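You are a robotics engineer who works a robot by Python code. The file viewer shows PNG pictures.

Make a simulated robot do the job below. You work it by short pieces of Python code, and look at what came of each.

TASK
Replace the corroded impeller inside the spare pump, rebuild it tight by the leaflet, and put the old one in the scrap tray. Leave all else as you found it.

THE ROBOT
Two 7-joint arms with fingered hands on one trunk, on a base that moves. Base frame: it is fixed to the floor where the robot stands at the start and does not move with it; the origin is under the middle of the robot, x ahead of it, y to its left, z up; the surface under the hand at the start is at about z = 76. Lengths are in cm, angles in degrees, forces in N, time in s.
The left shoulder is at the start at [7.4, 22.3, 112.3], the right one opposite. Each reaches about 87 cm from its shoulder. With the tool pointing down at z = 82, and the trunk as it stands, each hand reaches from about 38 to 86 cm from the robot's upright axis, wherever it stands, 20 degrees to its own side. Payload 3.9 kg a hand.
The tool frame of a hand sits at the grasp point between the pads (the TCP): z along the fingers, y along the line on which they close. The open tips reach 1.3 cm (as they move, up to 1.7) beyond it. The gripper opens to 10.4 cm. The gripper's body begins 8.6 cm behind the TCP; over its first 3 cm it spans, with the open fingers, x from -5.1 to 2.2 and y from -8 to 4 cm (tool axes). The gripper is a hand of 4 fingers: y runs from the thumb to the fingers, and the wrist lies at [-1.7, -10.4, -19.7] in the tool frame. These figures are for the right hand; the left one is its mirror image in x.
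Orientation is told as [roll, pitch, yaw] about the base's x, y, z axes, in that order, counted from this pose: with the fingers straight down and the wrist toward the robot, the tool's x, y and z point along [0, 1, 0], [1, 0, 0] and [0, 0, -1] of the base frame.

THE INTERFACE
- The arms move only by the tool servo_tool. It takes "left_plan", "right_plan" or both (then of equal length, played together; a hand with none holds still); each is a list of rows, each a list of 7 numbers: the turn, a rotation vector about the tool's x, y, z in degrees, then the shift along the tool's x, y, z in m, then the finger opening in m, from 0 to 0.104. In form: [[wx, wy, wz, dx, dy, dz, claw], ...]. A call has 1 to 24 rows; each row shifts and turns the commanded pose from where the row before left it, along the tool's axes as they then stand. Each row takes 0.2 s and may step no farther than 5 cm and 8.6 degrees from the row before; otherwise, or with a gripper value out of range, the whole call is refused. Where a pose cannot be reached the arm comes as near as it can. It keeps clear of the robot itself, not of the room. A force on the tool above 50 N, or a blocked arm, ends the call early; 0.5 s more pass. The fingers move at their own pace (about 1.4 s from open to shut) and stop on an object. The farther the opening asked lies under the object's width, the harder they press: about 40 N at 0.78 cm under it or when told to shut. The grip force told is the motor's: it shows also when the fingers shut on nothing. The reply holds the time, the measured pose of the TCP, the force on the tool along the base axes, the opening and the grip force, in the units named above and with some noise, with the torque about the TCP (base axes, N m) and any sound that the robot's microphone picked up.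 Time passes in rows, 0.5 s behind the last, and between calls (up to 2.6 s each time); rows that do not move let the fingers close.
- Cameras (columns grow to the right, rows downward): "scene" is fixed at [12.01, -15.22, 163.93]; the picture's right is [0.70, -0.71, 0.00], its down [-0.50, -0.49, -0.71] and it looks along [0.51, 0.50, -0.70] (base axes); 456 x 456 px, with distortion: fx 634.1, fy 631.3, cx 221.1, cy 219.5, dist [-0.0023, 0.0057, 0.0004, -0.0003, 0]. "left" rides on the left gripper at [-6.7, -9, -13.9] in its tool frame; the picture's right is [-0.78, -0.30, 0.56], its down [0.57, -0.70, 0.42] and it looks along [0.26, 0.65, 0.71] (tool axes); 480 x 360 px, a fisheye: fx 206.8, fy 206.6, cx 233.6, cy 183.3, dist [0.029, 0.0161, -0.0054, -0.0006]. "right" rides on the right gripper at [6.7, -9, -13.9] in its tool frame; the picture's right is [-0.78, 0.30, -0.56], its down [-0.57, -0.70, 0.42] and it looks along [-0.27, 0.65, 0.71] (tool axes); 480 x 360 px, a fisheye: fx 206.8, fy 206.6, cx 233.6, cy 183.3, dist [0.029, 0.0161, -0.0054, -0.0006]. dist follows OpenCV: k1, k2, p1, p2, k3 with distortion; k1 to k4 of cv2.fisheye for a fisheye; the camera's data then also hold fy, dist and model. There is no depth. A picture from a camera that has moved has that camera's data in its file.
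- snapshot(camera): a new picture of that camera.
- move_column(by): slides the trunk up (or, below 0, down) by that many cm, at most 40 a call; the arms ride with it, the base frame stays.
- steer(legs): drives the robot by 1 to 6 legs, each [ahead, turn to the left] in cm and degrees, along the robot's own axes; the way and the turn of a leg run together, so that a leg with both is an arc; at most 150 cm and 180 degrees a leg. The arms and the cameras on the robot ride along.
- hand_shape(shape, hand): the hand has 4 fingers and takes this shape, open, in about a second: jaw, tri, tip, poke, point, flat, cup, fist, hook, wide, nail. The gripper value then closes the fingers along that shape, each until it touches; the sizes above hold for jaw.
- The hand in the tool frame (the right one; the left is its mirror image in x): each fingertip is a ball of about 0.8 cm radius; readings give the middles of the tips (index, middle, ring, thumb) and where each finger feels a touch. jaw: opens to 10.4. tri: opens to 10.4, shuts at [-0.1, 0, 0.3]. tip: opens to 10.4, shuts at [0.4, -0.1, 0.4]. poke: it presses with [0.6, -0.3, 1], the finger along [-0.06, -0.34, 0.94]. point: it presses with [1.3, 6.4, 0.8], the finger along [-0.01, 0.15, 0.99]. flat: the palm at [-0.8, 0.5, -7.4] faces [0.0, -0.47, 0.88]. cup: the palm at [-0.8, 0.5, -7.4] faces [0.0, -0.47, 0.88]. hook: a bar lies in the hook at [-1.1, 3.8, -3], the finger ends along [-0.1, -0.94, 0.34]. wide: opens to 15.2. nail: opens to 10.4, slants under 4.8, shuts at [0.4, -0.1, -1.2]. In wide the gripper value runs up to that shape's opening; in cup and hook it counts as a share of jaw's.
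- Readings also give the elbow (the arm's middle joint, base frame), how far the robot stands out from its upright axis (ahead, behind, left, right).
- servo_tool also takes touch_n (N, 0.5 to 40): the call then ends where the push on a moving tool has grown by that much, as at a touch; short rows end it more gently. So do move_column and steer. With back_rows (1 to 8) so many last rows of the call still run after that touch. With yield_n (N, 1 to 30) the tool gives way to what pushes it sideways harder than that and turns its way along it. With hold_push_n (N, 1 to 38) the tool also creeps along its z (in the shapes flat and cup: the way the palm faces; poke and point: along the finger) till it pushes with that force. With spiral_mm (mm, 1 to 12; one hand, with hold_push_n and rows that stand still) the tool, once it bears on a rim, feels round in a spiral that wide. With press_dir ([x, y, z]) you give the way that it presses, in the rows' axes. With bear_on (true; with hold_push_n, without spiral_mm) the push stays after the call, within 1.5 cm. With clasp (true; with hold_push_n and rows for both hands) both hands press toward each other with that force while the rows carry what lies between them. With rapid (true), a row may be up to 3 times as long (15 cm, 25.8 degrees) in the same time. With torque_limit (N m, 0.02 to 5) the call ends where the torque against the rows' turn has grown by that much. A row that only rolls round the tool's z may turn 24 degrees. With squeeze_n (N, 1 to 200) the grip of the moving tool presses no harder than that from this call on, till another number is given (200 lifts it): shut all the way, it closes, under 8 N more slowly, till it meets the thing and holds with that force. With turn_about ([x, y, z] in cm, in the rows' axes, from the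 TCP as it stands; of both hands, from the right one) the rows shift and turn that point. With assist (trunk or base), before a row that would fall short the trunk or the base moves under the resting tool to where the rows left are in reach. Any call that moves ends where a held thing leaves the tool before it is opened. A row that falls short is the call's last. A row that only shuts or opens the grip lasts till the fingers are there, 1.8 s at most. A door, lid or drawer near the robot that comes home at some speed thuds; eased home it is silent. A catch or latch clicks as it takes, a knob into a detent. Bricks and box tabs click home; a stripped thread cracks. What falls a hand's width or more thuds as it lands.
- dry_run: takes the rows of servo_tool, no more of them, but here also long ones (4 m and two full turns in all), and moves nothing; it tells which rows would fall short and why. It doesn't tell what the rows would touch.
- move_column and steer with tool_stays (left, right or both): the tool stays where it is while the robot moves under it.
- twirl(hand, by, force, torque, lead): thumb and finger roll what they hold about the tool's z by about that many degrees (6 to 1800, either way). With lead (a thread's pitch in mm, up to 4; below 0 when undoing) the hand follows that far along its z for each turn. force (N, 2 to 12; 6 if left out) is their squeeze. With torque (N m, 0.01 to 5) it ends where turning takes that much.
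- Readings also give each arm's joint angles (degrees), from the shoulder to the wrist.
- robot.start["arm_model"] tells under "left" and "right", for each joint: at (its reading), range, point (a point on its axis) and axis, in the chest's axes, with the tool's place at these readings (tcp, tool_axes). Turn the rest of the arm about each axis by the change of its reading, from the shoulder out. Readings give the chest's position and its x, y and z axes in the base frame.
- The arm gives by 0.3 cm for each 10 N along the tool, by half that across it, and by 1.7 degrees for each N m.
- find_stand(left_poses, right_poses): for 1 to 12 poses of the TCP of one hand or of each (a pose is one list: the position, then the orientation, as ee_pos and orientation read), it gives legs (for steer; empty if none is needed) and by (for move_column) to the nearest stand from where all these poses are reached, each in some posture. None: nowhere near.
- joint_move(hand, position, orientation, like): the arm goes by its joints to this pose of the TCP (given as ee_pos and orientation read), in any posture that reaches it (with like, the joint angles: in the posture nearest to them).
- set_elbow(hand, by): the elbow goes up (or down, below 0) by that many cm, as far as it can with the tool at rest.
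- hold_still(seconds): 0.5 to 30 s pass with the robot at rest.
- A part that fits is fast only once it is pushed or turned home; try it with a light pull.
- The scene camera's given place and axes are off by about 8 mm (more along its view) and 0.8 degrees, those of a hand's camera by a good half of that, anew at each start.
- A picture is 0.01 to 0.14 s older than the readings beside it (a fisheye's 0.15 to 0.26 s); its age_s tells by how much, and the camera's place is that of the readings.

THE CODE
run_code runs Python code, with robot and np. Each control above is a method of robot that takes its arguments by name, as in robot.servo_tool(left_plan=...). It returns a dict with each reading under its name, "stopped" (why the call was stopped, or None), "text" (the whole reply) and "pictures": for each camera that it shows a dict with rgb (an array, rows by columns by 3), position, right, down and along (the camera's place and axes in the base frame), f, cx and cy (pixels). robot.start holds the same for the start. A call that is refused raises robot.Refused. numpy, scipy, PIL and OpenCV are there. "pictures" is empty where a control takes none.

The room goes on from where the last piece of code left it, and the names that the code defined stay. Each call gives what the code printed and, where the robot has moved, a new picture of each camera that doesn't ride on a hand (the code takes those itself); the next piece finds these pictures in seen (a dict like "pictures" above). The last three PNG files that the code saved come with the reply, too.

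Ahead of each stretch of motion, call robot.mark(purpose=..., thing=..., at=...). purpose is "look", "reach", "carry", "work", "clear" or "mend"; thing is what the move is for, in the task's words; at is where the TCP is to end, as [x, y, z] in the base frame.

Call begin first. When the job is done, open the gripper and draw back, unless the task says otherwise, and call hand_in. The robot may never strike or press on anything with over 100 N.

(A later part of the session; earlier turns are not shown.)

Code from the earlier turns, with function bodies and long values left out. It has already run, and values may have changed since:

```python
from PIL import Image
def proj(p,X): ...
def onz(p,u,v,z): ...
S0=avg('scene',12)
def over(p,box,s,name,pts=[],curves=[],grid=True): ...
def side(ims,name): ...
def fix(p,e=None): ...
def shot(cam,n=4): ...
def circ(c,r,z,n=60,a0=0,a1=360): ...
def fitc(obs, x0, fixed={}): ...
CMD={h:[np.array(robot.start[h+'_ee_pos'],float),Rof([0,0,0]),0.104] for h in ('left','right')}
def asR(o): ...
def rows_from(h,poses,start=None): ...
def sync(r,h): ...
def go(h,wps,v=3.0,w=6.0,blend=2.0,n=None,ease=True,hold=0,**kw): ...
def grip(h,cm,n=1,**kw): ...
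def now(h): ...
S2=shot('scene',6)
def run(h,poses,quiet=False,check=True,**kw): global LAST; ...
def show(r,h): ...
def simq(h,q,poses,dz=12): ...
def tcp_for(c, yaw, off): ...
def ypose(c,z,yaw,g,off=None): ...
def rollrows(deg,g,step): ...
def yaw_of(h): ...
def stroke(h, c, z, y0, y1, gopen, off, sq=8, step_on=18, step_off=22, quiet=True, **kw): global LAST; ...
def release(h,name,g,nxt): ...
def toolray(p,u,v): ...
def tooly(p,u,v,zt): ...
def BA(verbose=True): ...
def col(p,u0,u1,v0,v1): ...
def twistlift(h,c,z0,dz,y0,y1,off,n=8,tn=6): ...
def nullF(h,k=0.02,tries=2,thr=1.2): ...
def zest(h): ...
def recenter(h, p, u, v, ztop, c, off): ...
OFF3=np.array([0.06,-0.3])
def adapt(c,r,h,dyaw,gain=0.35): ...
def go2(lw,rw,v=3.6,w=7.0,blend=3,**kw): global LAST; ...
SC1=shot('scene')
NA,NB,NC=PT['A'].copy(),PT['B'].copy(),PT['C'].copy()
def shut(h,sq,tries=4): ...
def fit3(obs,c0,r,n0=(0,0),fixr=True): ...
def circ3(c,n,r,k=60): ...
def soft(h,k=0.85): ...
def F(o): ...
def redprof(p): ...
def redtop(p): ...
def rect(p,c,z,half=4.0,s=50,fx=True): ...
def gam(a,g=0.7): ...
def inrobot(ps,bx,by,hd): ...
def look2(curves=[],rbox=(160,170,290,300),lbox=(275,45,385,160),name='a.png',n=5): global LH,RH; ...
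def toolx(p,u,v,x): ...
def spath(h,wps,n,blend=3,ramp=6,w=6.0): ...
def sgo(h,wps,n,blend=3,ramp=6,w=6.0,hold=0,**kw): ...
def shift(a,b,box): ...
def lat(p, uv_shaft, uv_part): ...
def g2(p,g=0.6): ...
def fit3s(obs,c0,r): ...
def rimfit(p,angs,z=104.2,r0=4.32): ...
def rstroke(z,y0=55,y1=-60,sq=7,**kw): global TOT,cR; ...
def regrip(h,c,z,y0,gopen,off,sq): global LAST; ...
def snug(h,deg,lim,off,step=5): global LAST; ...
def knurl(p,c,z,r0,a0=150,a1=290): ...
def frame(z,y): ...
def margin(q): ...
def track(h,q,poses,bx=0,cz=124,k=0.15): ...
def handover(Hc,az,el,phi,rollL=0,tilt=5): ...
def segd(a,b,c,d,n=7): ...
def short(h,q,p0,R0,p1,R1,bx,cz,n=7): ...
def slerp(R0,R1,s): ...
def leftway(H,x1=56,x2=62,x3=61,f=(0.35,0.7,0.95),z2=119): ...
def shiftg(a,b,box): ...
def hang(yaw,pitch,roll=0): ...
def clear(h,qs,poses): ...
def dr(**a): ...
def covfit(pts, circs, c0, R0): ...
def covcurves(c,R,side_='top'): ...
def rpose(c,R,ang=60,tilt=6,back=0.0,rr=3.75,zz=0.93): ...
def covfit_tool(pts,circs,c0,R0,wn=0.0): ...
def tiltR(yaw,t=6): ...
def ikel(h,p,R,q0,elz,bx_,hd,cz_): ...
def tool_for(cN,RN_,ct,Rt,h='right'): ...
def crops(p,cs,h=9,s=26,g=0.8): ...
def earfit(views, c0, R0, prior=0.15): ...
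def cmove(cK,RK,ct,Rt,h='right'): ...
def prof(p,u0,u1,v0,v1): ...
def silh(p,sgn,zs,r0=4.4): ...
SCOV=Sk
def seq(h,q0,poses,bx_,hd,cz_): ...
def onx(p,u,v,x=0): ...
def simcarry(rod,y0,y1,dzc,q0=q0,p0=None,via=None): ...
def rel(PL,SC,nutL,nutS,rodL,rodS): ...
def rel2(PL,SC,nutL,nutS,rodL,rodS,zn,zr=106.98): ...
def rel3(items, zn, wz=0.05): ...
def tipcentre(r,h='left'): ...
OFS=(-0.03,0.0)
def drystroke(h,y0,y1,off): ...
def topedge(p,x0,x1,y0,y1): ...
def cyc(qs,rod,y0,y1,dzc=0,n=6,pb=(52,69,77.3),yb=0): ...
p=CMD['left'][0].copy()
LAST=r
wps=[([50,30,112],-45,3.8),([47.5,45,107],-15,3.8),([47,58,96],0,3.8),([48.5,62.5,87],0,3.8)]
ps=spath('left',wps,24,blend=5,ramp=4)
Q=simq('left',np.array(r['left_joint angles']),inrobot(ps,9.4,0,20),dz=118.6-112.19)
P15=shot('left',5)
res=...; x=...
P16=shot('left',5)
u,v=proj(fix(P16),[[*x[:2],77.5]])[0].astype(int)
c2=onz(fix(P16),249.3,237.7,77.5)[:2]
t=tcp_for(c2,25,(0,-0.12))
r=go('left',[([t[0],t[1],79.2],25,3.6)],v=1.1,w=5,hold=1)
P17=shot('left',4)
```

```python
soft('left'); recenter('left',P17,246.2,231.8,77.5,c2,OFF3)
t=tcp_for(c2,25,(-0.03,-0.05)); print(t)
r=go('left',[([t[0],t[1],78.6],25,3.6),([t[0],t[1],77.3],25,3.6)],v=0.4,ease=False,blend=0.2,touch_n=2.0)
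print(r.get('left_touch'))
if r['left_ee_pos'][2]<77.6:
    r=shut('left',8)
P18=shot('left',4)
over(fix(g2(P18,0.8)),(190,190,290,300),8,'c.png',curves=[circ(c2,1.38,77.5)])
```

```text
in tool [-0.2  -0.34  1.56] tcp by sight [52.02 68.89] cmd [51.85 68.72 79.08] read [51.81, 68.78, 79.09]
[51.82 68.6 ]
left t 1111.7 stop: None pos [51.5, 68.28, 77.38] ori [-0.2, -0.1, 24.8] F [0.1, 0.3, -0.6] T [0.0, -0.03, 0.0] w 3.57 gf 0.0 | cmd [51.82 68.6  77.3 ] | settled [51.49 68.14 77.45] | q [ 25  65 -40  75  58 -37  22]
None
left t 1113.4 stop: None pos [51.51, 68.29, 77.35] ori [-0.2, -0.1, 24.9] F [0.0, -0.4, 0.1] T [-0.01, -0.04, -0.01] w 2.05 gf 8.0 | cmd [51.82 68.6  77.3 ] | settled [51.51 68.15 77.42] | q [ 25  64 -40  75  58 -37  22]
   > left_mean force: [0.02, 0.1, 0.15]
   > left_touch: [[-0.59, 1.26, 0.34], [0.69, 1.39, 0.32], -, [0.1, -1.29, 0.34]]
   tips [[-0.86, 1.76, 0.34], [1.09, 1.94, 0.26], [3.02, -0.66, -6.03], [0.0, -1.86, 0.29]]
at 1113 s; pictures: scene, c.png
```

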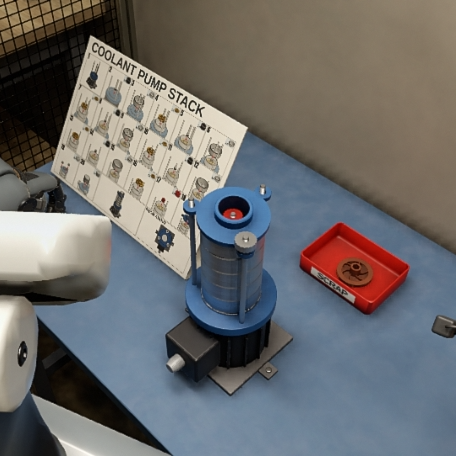

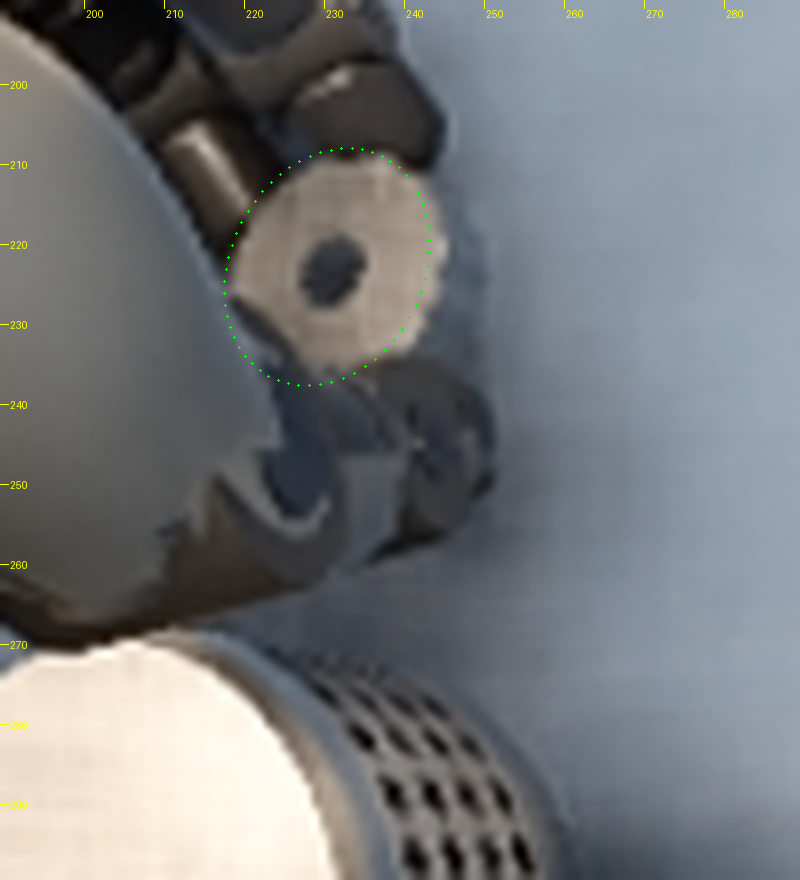

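```python
print(tipcentre(LAST), tooly(P18,231,223.3,-0.15))
soft('left')
q0=np.array(LAST['left_joint angles']); p=CMD['left'][0].copy()
OF2=(0.12,0.06)
tC=tcp_for(NC,-60,OF2)
wps=[(p+[0,0,2.5],25),(p+[-0.3,-3,8],20),([49,54,98],0),([50,41,110],-25),([57.5,29,112.3],-52),([tC[0],tC[1],111.2],-60),([tC[0],tC[1],109.6],-60)]
ps=spath('left',wps,32,blend=2.5,ramp=6)
rows=np.array(rows_from('left',ps)); print(np.linalg.norm(rows[:,3:6],axis=1).max(),np.linalg.norm(rows[:,:3],axis=1).max())
print(np.round([p for p,_,_ in ps],1)[[0,1,2,3,4,5,6,16,20,23,26,28,30,31]])
more=[ypose(NC,106.6,y,0,OFS) for y in list(np.linspace(-60,-128,6))+list(np.linspace(-128,-31,7))+list(np.linspace(-31,-128,7))]
Q=simq('left',q0,inrobot(ps+more,9.4,0,20),dz=118.2-112.19); print(np.round(Q[::4]).astype(int),np.round(Q[-1]))
ps24=spath('left',wps,24,blend=2.5,ramp=5); rows=np.array(rows_from('left',ps24)); print(np.linalg.norm(rows[:,3:6],axis=1).max(),np.linalg.norm(rows[:,:3],axis=1).max())
print(dr(left_plan=rows.tolist()))
```

```text
(array([0.27, 0.12]), np.float64(1.9964885081402453)) [ 0.14  0.26 -0.15]
0.026410214858284757 4.973790914611266
[[ 51.6  68.3  77.5]
 [ 51.6  68.3  78.2]
 [ 51.5  68.2  79.2]
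 [ 51.5  67.7  80.5]
 [ 51.4  67.   82.2]
 [ 51.3  66.   84. ]
 [ 51.1  64.5  86.2]
 [ 49.6  46.8 104.6]
 [ 51.2  39.1 110.4]
 [ 55.3  32.6 111.6]
 [ 59.6  27.  111.8]
 [ 61.7  25.  110.9]
 [ 62.2  24.6 109.8]
 [ 62.2  24.6 109.6]]
[[  25   65  -39   75   58  -37   22]
 [  24   71  -37   84   60  -41   23]
 [  20   83  -31  102   70  -44   20]
 [  18   94  -23  115   84  -46   13]
 [  25   95  -17  121   97  -56    4]
 [  42   84  -20  121  101  -70   -1]
 [  60   64  -31  111  100  -80  -11]
 [  68   50  -38   99   98  -82  -19]
 [  65   49  -40   99   96  -78  -22]
 [  77   32  -41   67  110 -109  -77]
 [  72   38  -40   79  108  -98  -59]
 [  63   54  -45  112   77  -72   15]
 [  69   44  -40   88  105  -88  -43]] [  81.   28.  -43.   60.  110. -116.  -90.]
0.03631404543014126 6.838962508550834
ok
at 1113 s; pictures: scene
```

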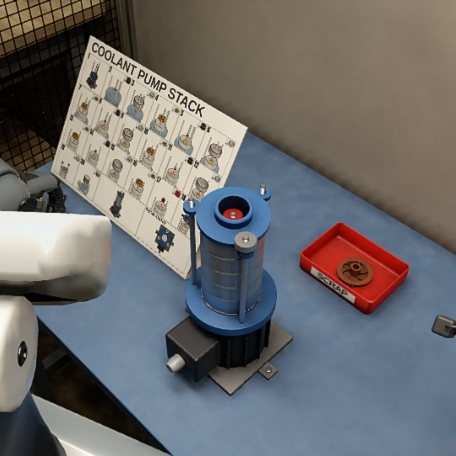

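```python
robot.mark(purpose='carry',thing='thumb nut',at=[62.29,24.58,106.8])
ps=spath('left',wps,23,blend=2.5,ramp=5); ps+=[ps[-1]]
r=run('left',ps)
P19=shot('left',5); S19=shot('scene',5)
b1=(218,204,278,250); b3=(246,160,282,207)
side([over(fix(g2(P19,0.7)),b1,16,None),over(fix(g2(S19,0.7)),b3,16,None,pts=[[*NC[:2],106.98],[*NC[:2],105.05]])],'c.png'); print(r['left_elbow'],tipcentre(r))
```

```text
left t 1118.6 stop: None pos [62.42, 24.53, 109.44] ori [0.1, -0.1, -59.7] F [0.1, 0.2, -0.8] T [-0.01, 0.01, 0.02] w 1.96 gf 8.1 | cmd [ 62.16  24.57 109.6 ] | settled [ 62.43  24.55 109.55] | q [ 68  48 -38  98  97 -81 -20]
   > left_touch: [[-0.55, 1.3, 0.35], [0.84, 1.37, 0.4], -, [0.09, -1.27, 0.32]]
[28.01, 46.25, 115.73] (array([0.21, 0.1 ]), np.float64(1.9722808429347747))
at 1119 s; pictures: scene, c.png
```

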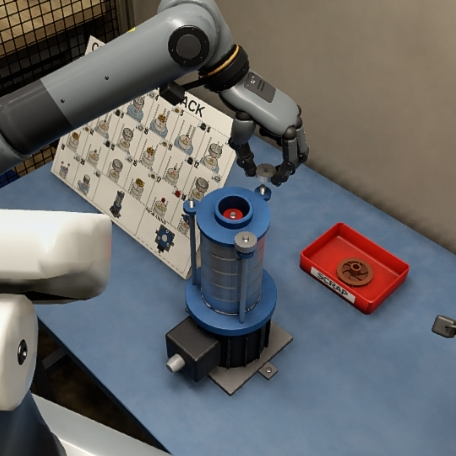

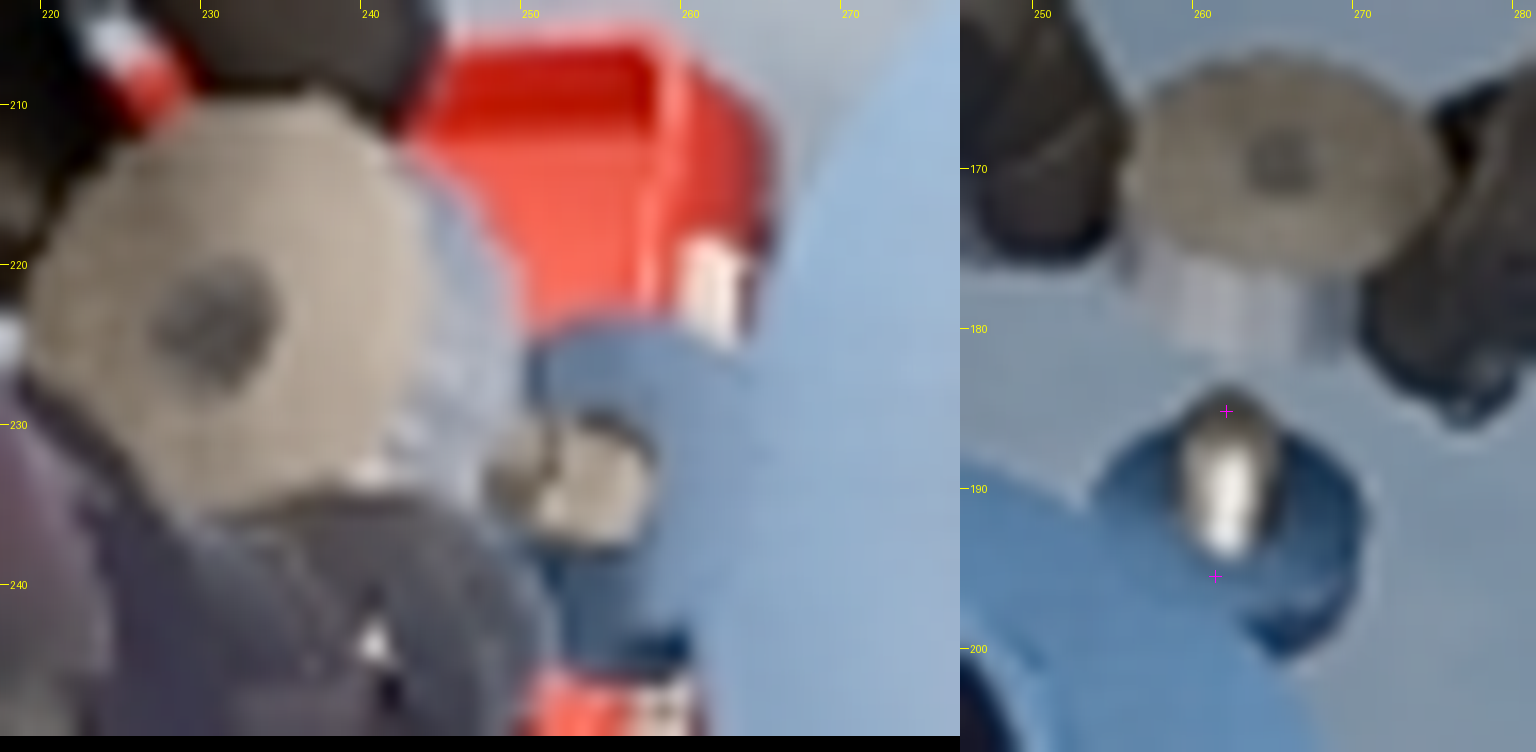

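```python
bx=(175,170,285,275)
side([over(fix(g2(SCOV,0.8)),bx,7.5,None),over(fix(g2(S19,0.8)),bx,7.5,None)],'c.png')
Image.fromarray(P19['rgb']).resize((960,720),Image.LANCZOS).save('a.png')
```

```text
at 1119 s; pictures: c.png, a.png
```

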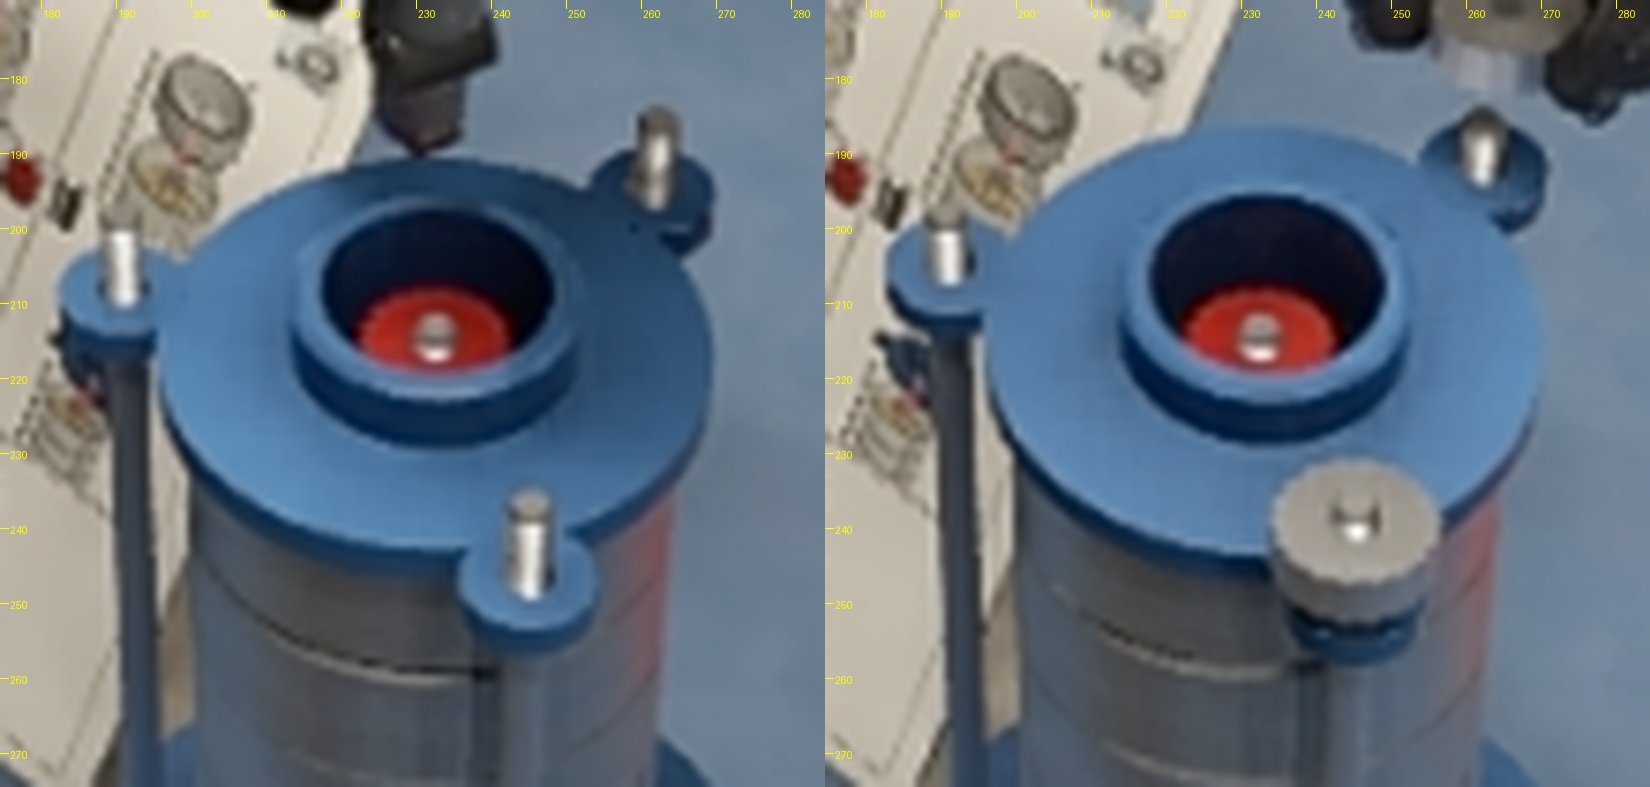

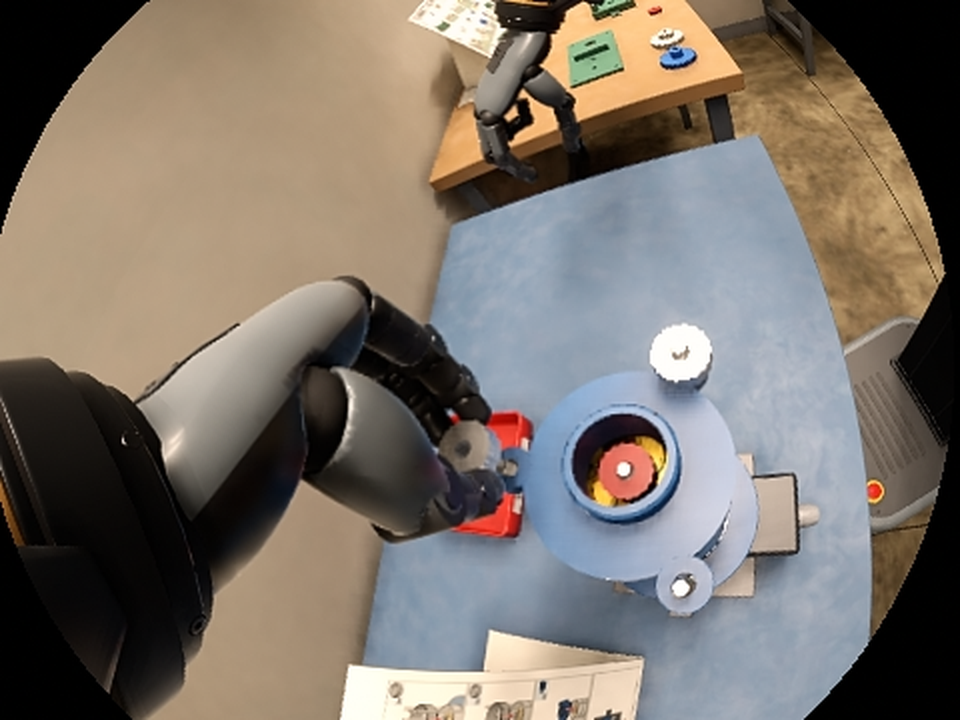

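```python
bx=(190,225,275,290)
ims=[over(fix(g2(s,0.7)),bx,9.5,None) for s in (S2,SC1,SCOV,S19)]
W,H=ims[0].size; o=Image.new('RGB',(2*W,2*H))
for i,im in enumerate(ims): o.paste(im,((i%2)*W,(i//2)*H))
o.save('c.png')
```

```text
at 1119 s; pictures: c.png
```

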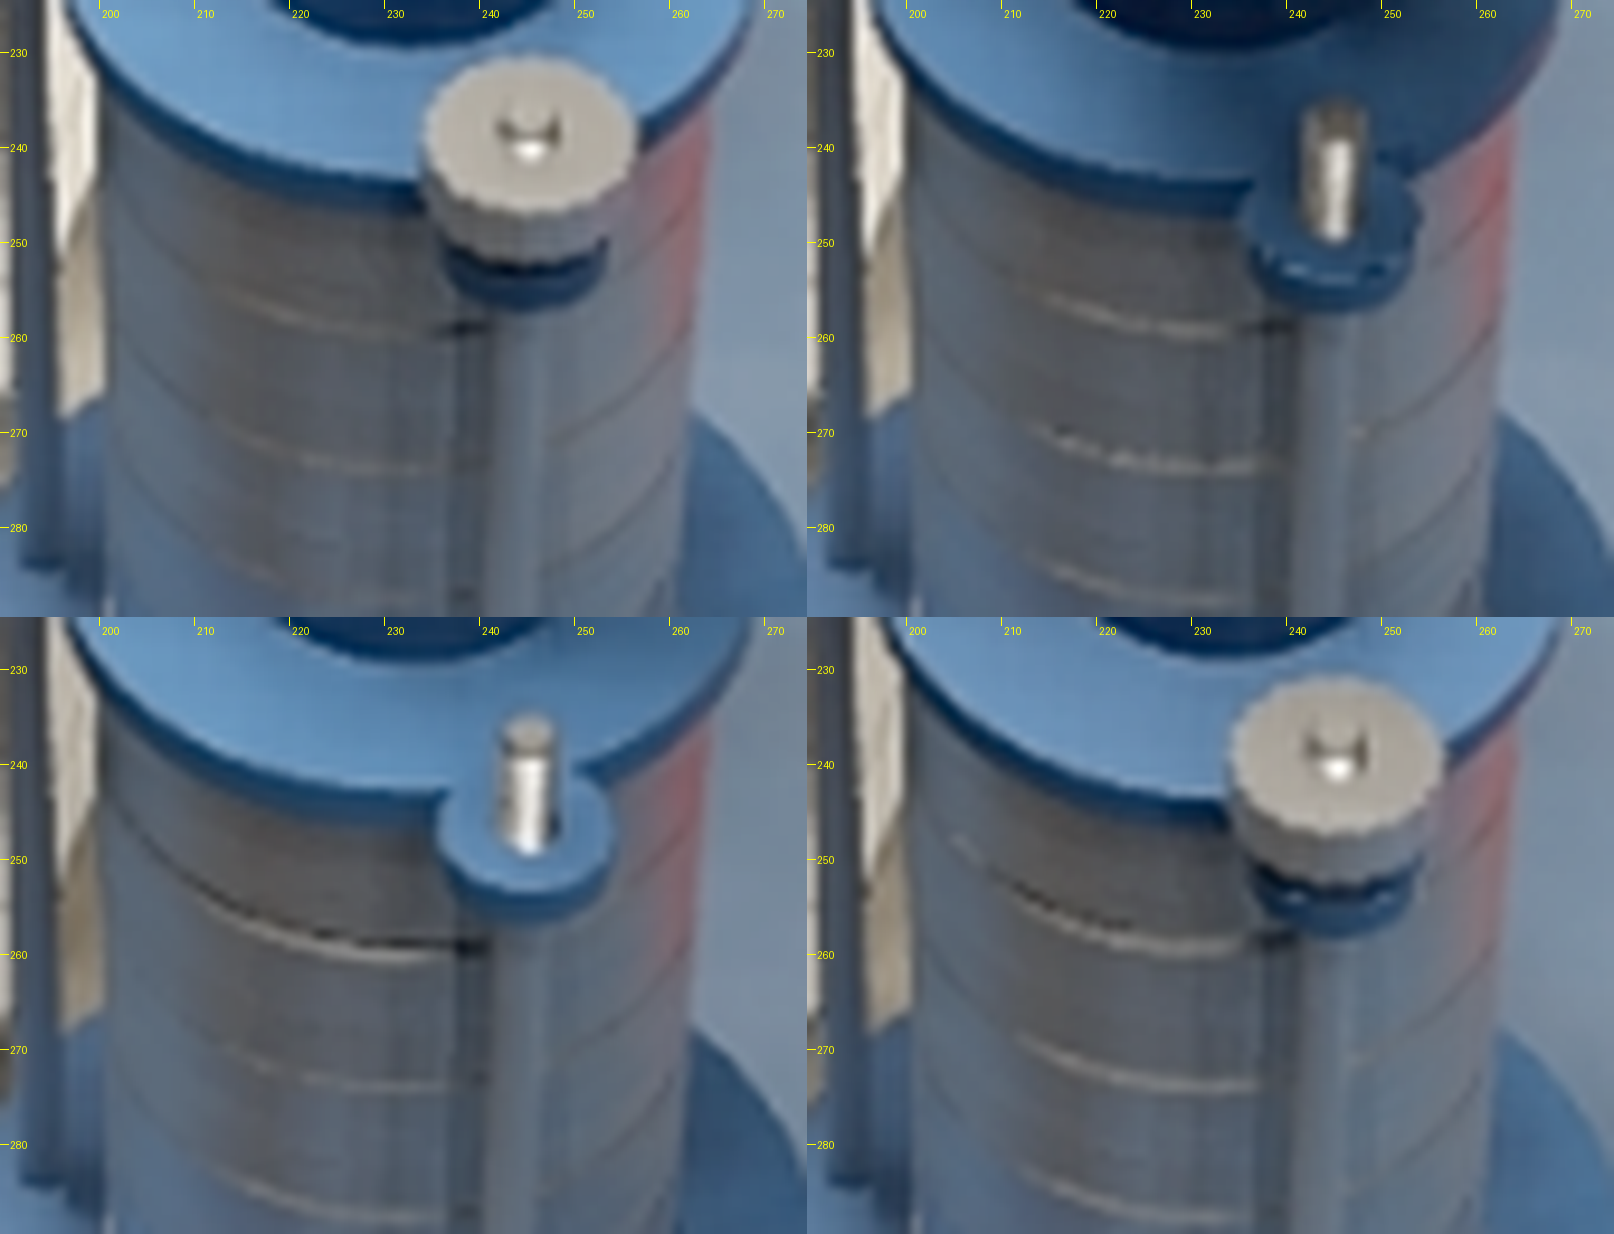

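```python
print(shiftg(S2,S19,(232,228,258,250)))
e=rel3([(P19,(230.9,223.8),(249.5,232.6),106.98),(S19,(265.6,169.6),(262.2,185.4),106.98)],109.7,wz=0.2)
print(CMD['left'][1]@np.array([0.21,0.1,0])+0.5*(now('left')[0]+np.array(LAST['left_ee_pos'])))
```

```text
[0.05 0.23]
left nut [ 62.68  24.43 109.7 ] rod [ 62.33  24.57 106.98] lateral 0.007 n [0.38 0.93] radial 0.374 k 0.81
scene nut [ 62.59  24.43 109.7 ] rod [ 62.26  24.55 106.98] lateral -0.301 n [-0.63  0.78] radial 0.171 k 1.17
offset xy, dz [ 0.33 -0.13  0.01] res [-0.   -0.01 -0.    0.01  0.  ]
[ 62.65  24.56 109.49]
at 1119 s; pictures: none, as the robot has not moved
```

```python
soft('left'); p=CMD['left'][0].copy()
a=p+[-0.34,0.10,0]
r=go('left',[([a[0],a[1],108.7],),([a[0],a[1],106.7],)],v=0.25,blend=0.1,ease=False,touch_n=2.5)
P20=shot('left',4); S20=shot('scene',4)
b3=(246,168,282,207)
side([over(fix(g2(P20,0.7)),b1,16,None),over(fix(g2(S20,0.7)),b3,16,None)],'c.png')
```

```text
left t 1121.4 stop: stopped in row 12 (left hand): the force on the tool changed by as much as was asked; the commanded pose now lies on the row's line, as far along as the tool got pos [62.03, 24.56, 107.44] ori [0.1, -0.1, -59.7] F [2.2, -1.6, -0.3] T [0.01, -0.01, 0.03] w 2.01 gf 8.1 | cmd [ 62.03  24.56 107.44] | settled [ 62.02  24.64 107.28] | q [ 65  49 -39 100  96 -79 -21]
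   > left_touch: [[-0.58, 1.31, 0.37], [0.83, 1.33, 0.38], -, [0.11, -1.18, 0.26]]
   > stopped in row 12 (left hand): the force on the tool changed by as much as was asked; the commanded pose now lies on the row's line, as far along as the tool got
at 1121 s; pictures: scene, c.png
```

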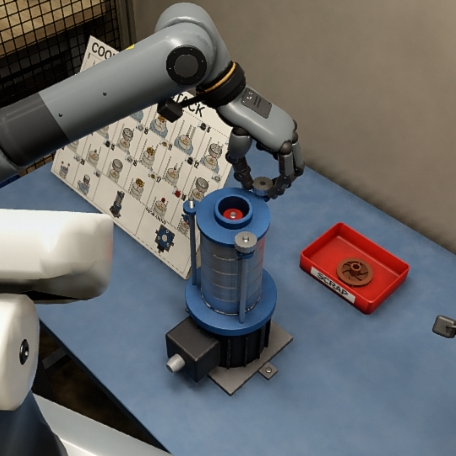

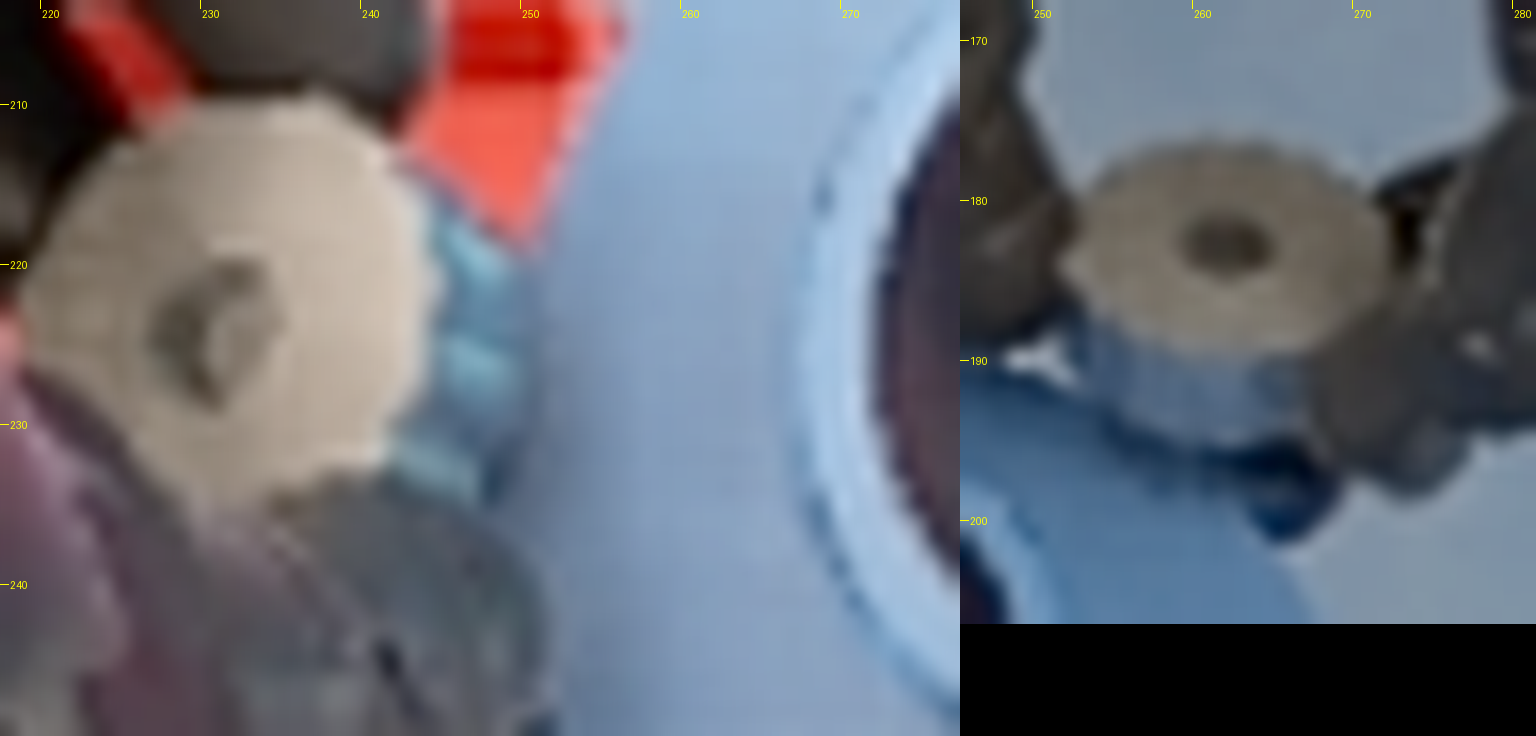

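```python
CMD['left'][1]=asR(-59.8); p=CMD['left'][0].copy(); a=p+[0.12,-0.09,0]
r=go('left',[([a[0],a[1],107.25],),([a[0],a[1],106.75],)],v=0.15,blend=0.05,ease=False,touch_n=3.5)
P20=shot('left',4); S20=shot('scene',4)
side([over(fix(g2(P20,0.7)),b1,16,None),over(fix(g2(S20,0.7)),b3,16,None)],'c.png')
```

```text
left t 1123.1 stop: stopped in row 5 (left hand): the force on the tool changed by as much as was asked; the commanded pose now lies on the row's line, as far along as the tool got pos [62.14, 24.62, 107.08] ori [0.1, -0.2, -59.7] F [0.8, -0.3, 0.9] T [0.03, 0.01, 0.01] w 2.01 gf 7.1 | cmd [ 62.14  24.62 107.08] | settled [ 62.04  24.57 107.03] | q [ 65  49 -39 100  95 -79 -21]
   > left_touch: [[-0.67, 1.23, 0.36], [0.79, 1.38, 0.33], -, [0.09, -1.31, 0.27]]
   > stopped in row 5 (left hand): the force on the tool changed by as much as was asked; the commanded pose now lies on the row's line, as far along as the tool got
at 1123 s; pictures: scene, c.png
```

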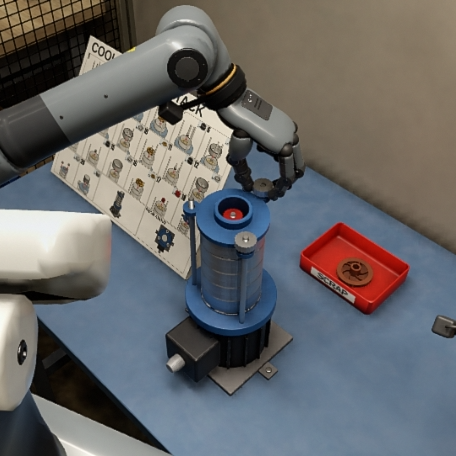

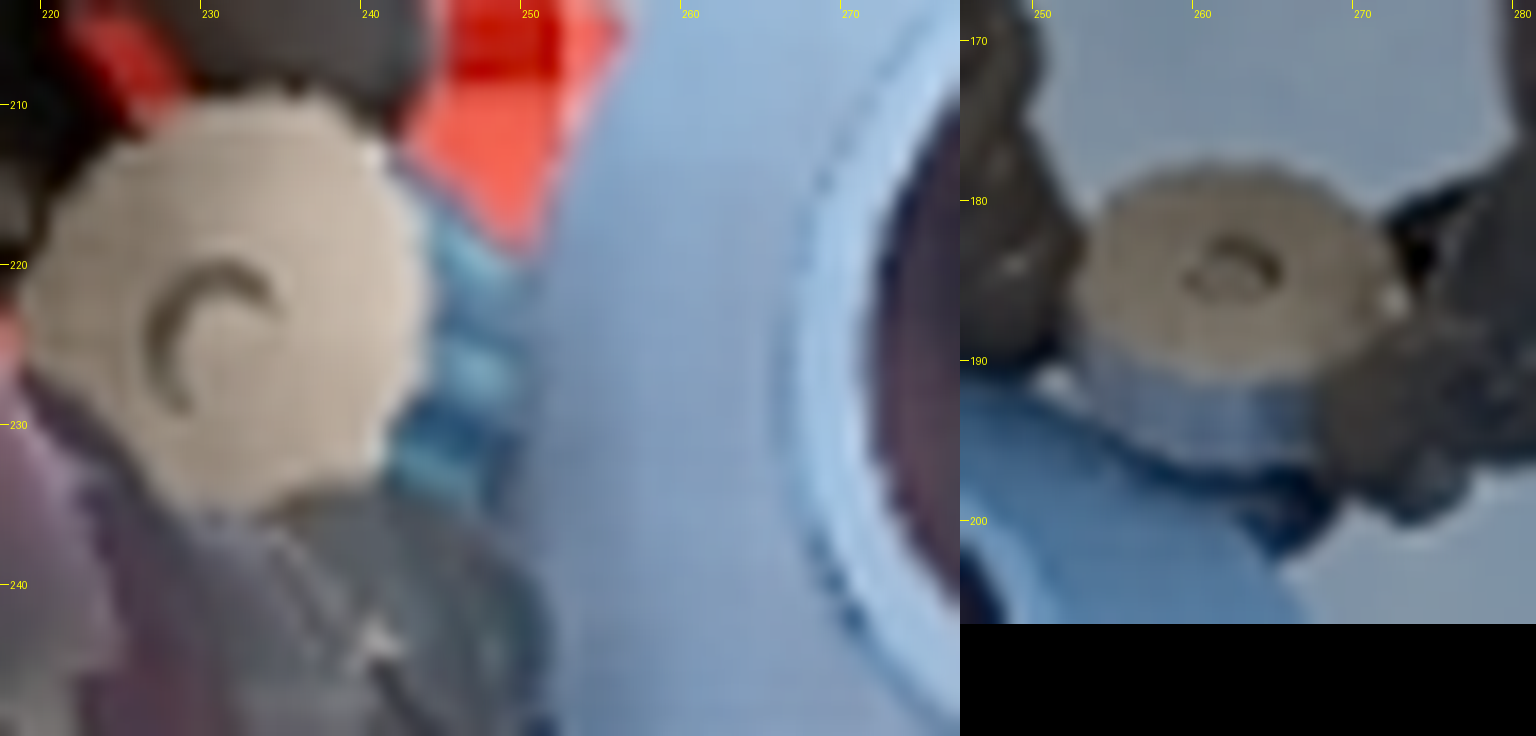

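```python
CMD['left'][1]=asR(-59.8); p=CMD['left'][0].copy()
robot.mark(purpose='work',thing='thumb nut',at=[62.29,24.58,106.7])
r=go('left',[([p[0]+0.05,p[1],106.75],)],v=0.11,ease=False,touch_n=5,hold=2)
P21=shot('left',4); S21=shot('scene',4)
bx=(175,170,285,275)
side([over(fix(g2(P21,0.7)),(218,204,258,250),16,None),over(fix(g2(S21,0.8)),bx,7.5,None)],'c.png')
print([shiftg(SCOV,s,(180,196,200,220)) for s in (S19,S20,S21)])
```

```text
left t 1124.6 stop: stopped in row 5 (left hand): the force on the tool changed by as much as was asked; the commanded pose now lies on the row's line, as far along as the tool got pos [62.17, 24.63, 107.06] ori [0.1, -0.2, -59.7] F [-0.6, -0.7, 0.7] T [-0.04, 0.0, 0.02] w 2.01 gf 8.4 | cmd [ 62.17  24.63 107.06] | settled [ 62.07  24.58 107.02] | q [ 65  49 -39  99  95 -79 -21]
   > left_touch: [[-0.63, 1.21, 0.4], [0.68, 1.37, 0.23], -, [0.12, -1.3, 0.27]]
   > stopped in row 5 (left hand): the force on the tool changed by as much as was asked; the commanded pose now lies on the row's line, as far along as the tool got
[array([ 0.02, -0.91], dtype=float32), array([ 0.11, -0.88], dtype=float32), array([ 0.09, -0.87], dtype=float32)]
at 1125 s; pictures: scene, c.png
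```

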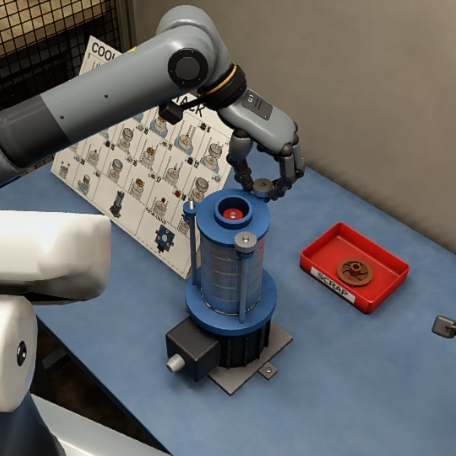

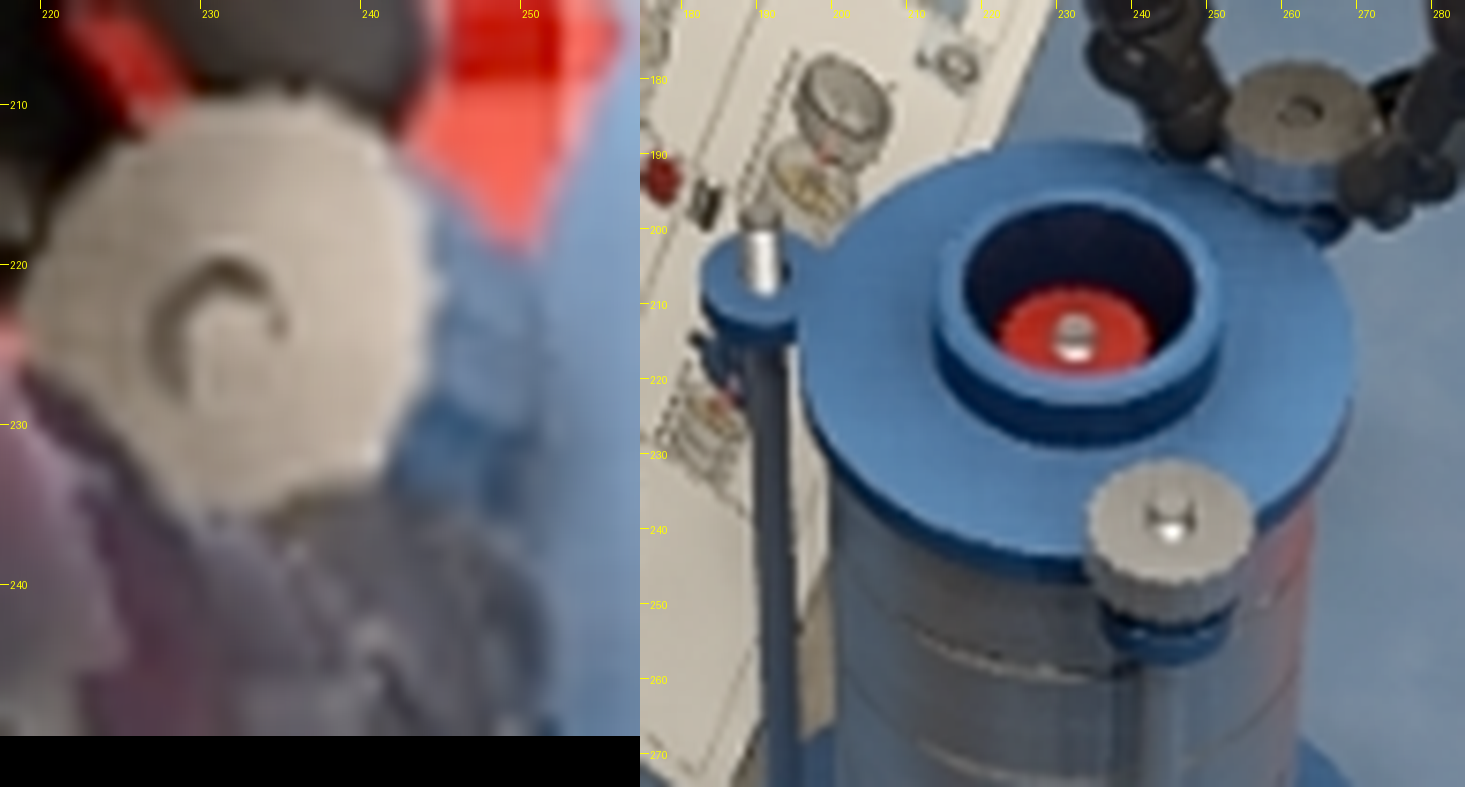

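```python
o=0.5*(tipcentre(LAST)[0]+tooly(P21,231.2,224,-0.15)[:2]); print(o)
CMD['left'][1]=asR(-59.8)
cC=(CMD['left'][0]+CMD['left'][1]@np.array([*o,0]))[:2]; print(cC)
rows=rollrows(62,0.0,14)
for rw in rows: rw[5]=0.0012/len(rows)
print(dr(left_plan=rows))
r=robot.servo_tool(left_plan=rows,turn_about=[float(o[0]),float(o[1]),0]); LAST=r
zC=CMD['left'][0][2]-0.12
CMD['left']=list(ypose(cC,zC,-121.8,0,o)); show(r,'left')
print(drystroke('left',-31,-124,OFS))
turnedC=62; zC=106.85
for k in range(3):
    r=stroke('left',cC,zC,-31,-124,3.2,OFS,sq=8)
    print('   T',r['left_wrist_torque'])
    if r['stopped']: break
    turnedC+=93
    cC=adapt(cC,r,'left',-93)
P22=shot('left',4); S22=shot('scene',4)
side([over(fix(g2(P22,0.7)),(218,204,258,250),16,None),over(fix(g2(S22,0.8)),bx,7.5,None)],'c.png'); print(cC,turnedC)
```

```text
[0.18 0.11]
[62.38 24.62]
ok
left t 1126.3 stop: None pos [62.16, 24.56, 107.03] ori [0.5, -0.3, -122.0] F [1.0, -0.6, 2.8] T [-0.03, 0.02, 0.07] w 2.0 gf 7.9 | cmd [ 62.29  24.81 106.94] | settled [ 62.21  24.68 107.01] | q [  82   32  -48   63  116 -111  -85]
   > left_touch: [[-0.53, 1.22, 0.4], [0.76, 1.26, 0.32], -, [0.15, -1.28, 0.34]]
ok
t 1131.6 [63.27, 23.88, 106.6] -123.2 F [17.4, -9.6, -0.3] w 1.34 touch [[-1.2, 2.14, 1.12], None, None, [-0.19, -0.98, 0.25]] [  83   31  -49   60  116 -110  -88]
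   T [-0.16, -0.22, 0.45]
t 1138.1 [63.1, 23.82, 106.63] -123.4 F [14.6, -9.0, -0.4] w 1.33 touch [[-1.17, 1.96, 1.11], None, None, [0.04, -0.85, 0.12]] [  84   31  -51   60  117 -110  -88]
   T [-0.16, -0.09, 0.28]
t 1144.4 [62.43, 24.17, 106.82] -124.3 F [-2.0, 0.3, 0.0] w 1.8 touch [[-0.88, 1.24, 0.51], [0.78, 0.75, 0.31], None, [-0.09, -1.45, 0.24]] [  84   32  -52   60  119 -110  -89]
   T [-0.06, 0.09, 0.07]
[62.48 24.52] 341
at 1144 s; pictures: scene, c.png
```

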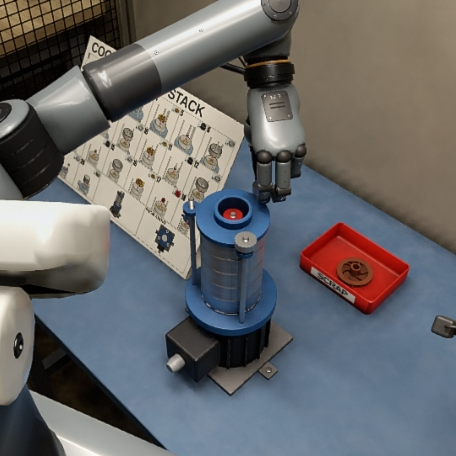

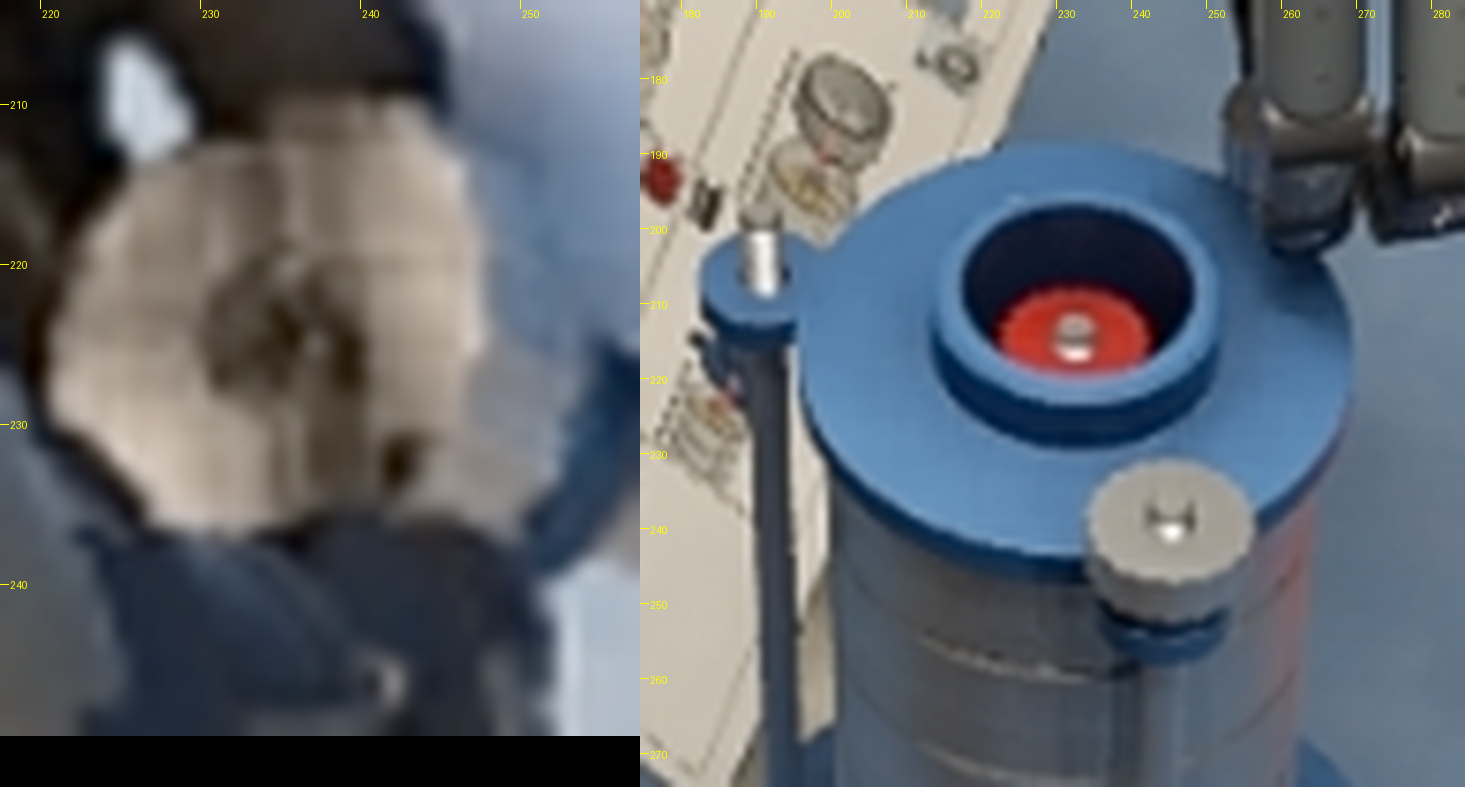

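```python
def stroke2(h,c,z,y0,y1,gopen,off,sq=8,dz=0.0,step_on=18,step_off=22,**kw):
    global LAST
    ya=yaw_of(h); rows=[[0,0,0,0,0,0,gopen/100]]
    fixrow=rows_from(h,[ypose(c,z,ya,gopen,off)])[0]
    d=np.cross(np.radians(fixrow[:3]),[off[0]/100,off[1]/100,0]); fixrow[3:6]=[float(a+b) for a,b in zip(fixrow[3:6],d)]
    back=rollrows(-(y0-ya),gopen/100,step_off)
    if np.abs(fixrow[:3]).max()>0.3: rows+=[fixrow]
    else: back[0][3:6]=fixrow[3:6]
    on=rollrows(-(y1-y0),0.0,step_on)
    for rw in on[:3]: rw[5]=dz/300
    rows+=back+[[0,0,0,0,0,0,0.0]]+on
    r=robot.servo_tool(**{h+'_plan':rows},turn_about=[float(off[0]),float(off[1]),0],squeeze_n=sq,**kw); LAST=r
    CMD[h]=list(ypose(c,z-dz,y1,0,off))
    if 'out of reach' in r['text'] and not r['stopped']: r['stopped']='out of reach'
    if r['stopped']: sync(r,h)
    if r['stopped'] or 'heard' in r['text']: show(r,h)
    else: print('t',r['time'],r[h+'_ee_pos'],r[h+'_orientation'][2],'F',r[h+'_wrist_force'],'T',r[h+'_wrist_torque'][2],'w',r[h+'_grip_width'],'touch',r.get(h+'_touch'),np.round(r[h+'_joint angles']).astype(int))
    return r
print(shiftg(S21,S22,(205,290,265,340)),shiftg(S0,S22,(170,330,290,390)))
print(tipcentre(LAST),tooly(P22,235,225,-0.3))
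cC=np.array([62.38,24.62])
for k in range(3):
    r=stroke2('left',cC,107.08,-31,-118,3.2,OFS,sq=8,dz=0.1)
    if r['stopped'] or np.hypot(*r['left_wrist_force'][:2])>8: break
    turnedC+=87
    cC=adapt(cC,r,'left',-87)
P22=shot('left',4); S22=shot('scene',4)
side([over(fix(g2(P22,0.7)),(218,204,258,250),16,None),over(fix(g2(S22,0.8)),bx,7.5,None)],'c.png'); print(cC,turnedC)
```

```text
[0.01 0.03] [-0.04  0.07]
(array([-0.05, -0.15]), np.float64(1.810373680047139)) [-0.24 -0.2  -0.3 ]
Traceback (most recent call last):
  File "code248", line 23, in <module>
    r=stroke2('left',cC,107.08,-31,-118,3.2,OFS,sq=8,dz=0.1)
  File "code248", line 12, in stroke2
    r=robot.servo_tool(**{h+'_plan':rows},turn_about=[float(off[0]),float(off[1]),0],squeeze_n=sq,**kw); LAST=r
Refused: row 2 steps farther than a row can; nothing moved
at 1144 s; pictures: scene
```

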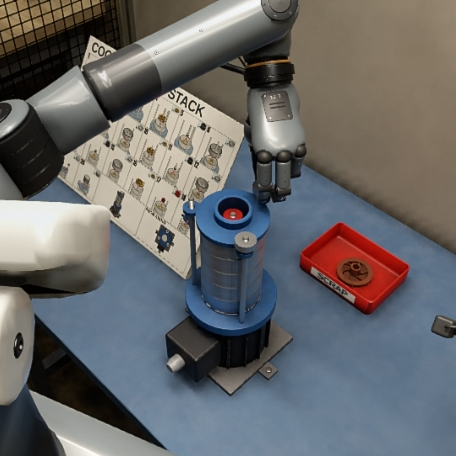

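```python
def stroke2(h,c,z,y0,y1,gopen,off,sq=8,dz=0.0,step_on=18,step_off=22,**kw):
    global LAST
    ya=yaw_of(h); rows=[[0,0,0,0,0,0,gopen/100]]
    fixrow=rows_from(h,[ypose(c,z,ya,gopen,off)])[0]
    d=np.cross(np.radians(fixrow[:3]),[off[0]/100,off[1]/100,0]); fixrow[3:6]=[float(a+b) for a,b in zip(fixrow[3:6],d)]
    if np.abs(fixrow[:3]).max()>0.05 or np.abs(fixrow[3:6]).max()>1e-5: rows+=[fixrow]
    on=rollrows(-(y1-y0),0.0,step_on)
    for rw in on[:4]: rw[5]=dz/400
    rows+=rollrows(-(y0-ya),gopen/100,step_off)+[[0,0,0,0,0,0,0.0]]+on
    r=robot.servo_tool(**{h+'_plan':rows},turn_about=[float(off[0]),float(off[1]),0],squeeze_n=sq,**kw); LAST=r
    CMD[h]=list(ypose(c,z-dz,y1,0,off))
    if 'out of reach' in r['text'] and not r['stopped']: r['stopped']='out of reach'
    if r['stopped']: sync(r,h)
    if r['stopped'] or 'heard' in r['text']: show(r,h)
    else: print('t',r['time'],r[h+'_ee_pos'],r[h+'_orientation'][2],'F',r[h+'_wrist_force'],'T',r[h+'_wrist_torque'][2],'w',r[h+'_grip_width'],'touch',r.get(h+'_touch'),np.round(r[h+'_joint angles']).astype(int))
    return r
cC=np.array([62.38,24.66])
for k in range(3):
    r=stroke2('left',cC,107.08,-31,-118,3.2,OFS,sq=8,dz=0.1)
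    if r['stopped'] or np.hypot(*r['left_wrist_force'][:2])>8: break
    turnedC+=87
    cC=adapt(cC,r,'left',-87)
P22=shot('left',4); S22=shot('scene',4)
side([over(fix(g2(P22,0.7)),(218,204,258,250),16,None),over(fix(g2(S22,0.8)),bx,7.5,None)],'c.png'); print(cC,turnedC)
```

```text
t 1149.7 [62.48, 24.35, 106.86] -118.5 F [4.7, -2.2, 0.4] T 0.07 w 1.84 touch [[-0.81, 1.24, 0.43], [0.7, 0.89, 0.32], None, [-0.14, -1.4, 0.18]] [  84   35  -52   64  119 -106  -84]
t 1155.1 [62.42, 24.26, 106.95] -118.2 F [-0.7, -2.3, -0.6] T 0.08 w 1.85 touch [[-0.68, 1.27, 0.44], [0.74, 0.87, 0.43], None, [-0.12, -1.38, 0.15]] [  84   35  -53   64  120 -106  -83]
t 1160.1 [62.39, 24.31, 106.91] -118.1 F [-0.1, -2.5, -0.5] T 0.07 w 1.81 touch [[-0.66, 1.2, 0.37], [0.68, 1.05, 0.24], None, [-0.03, -1.45, 0.34]] [  83   35  -53   64  120 -105  -83]
[62.35 24.57] 602
at 1160 s; pictures: scene, c.png
```

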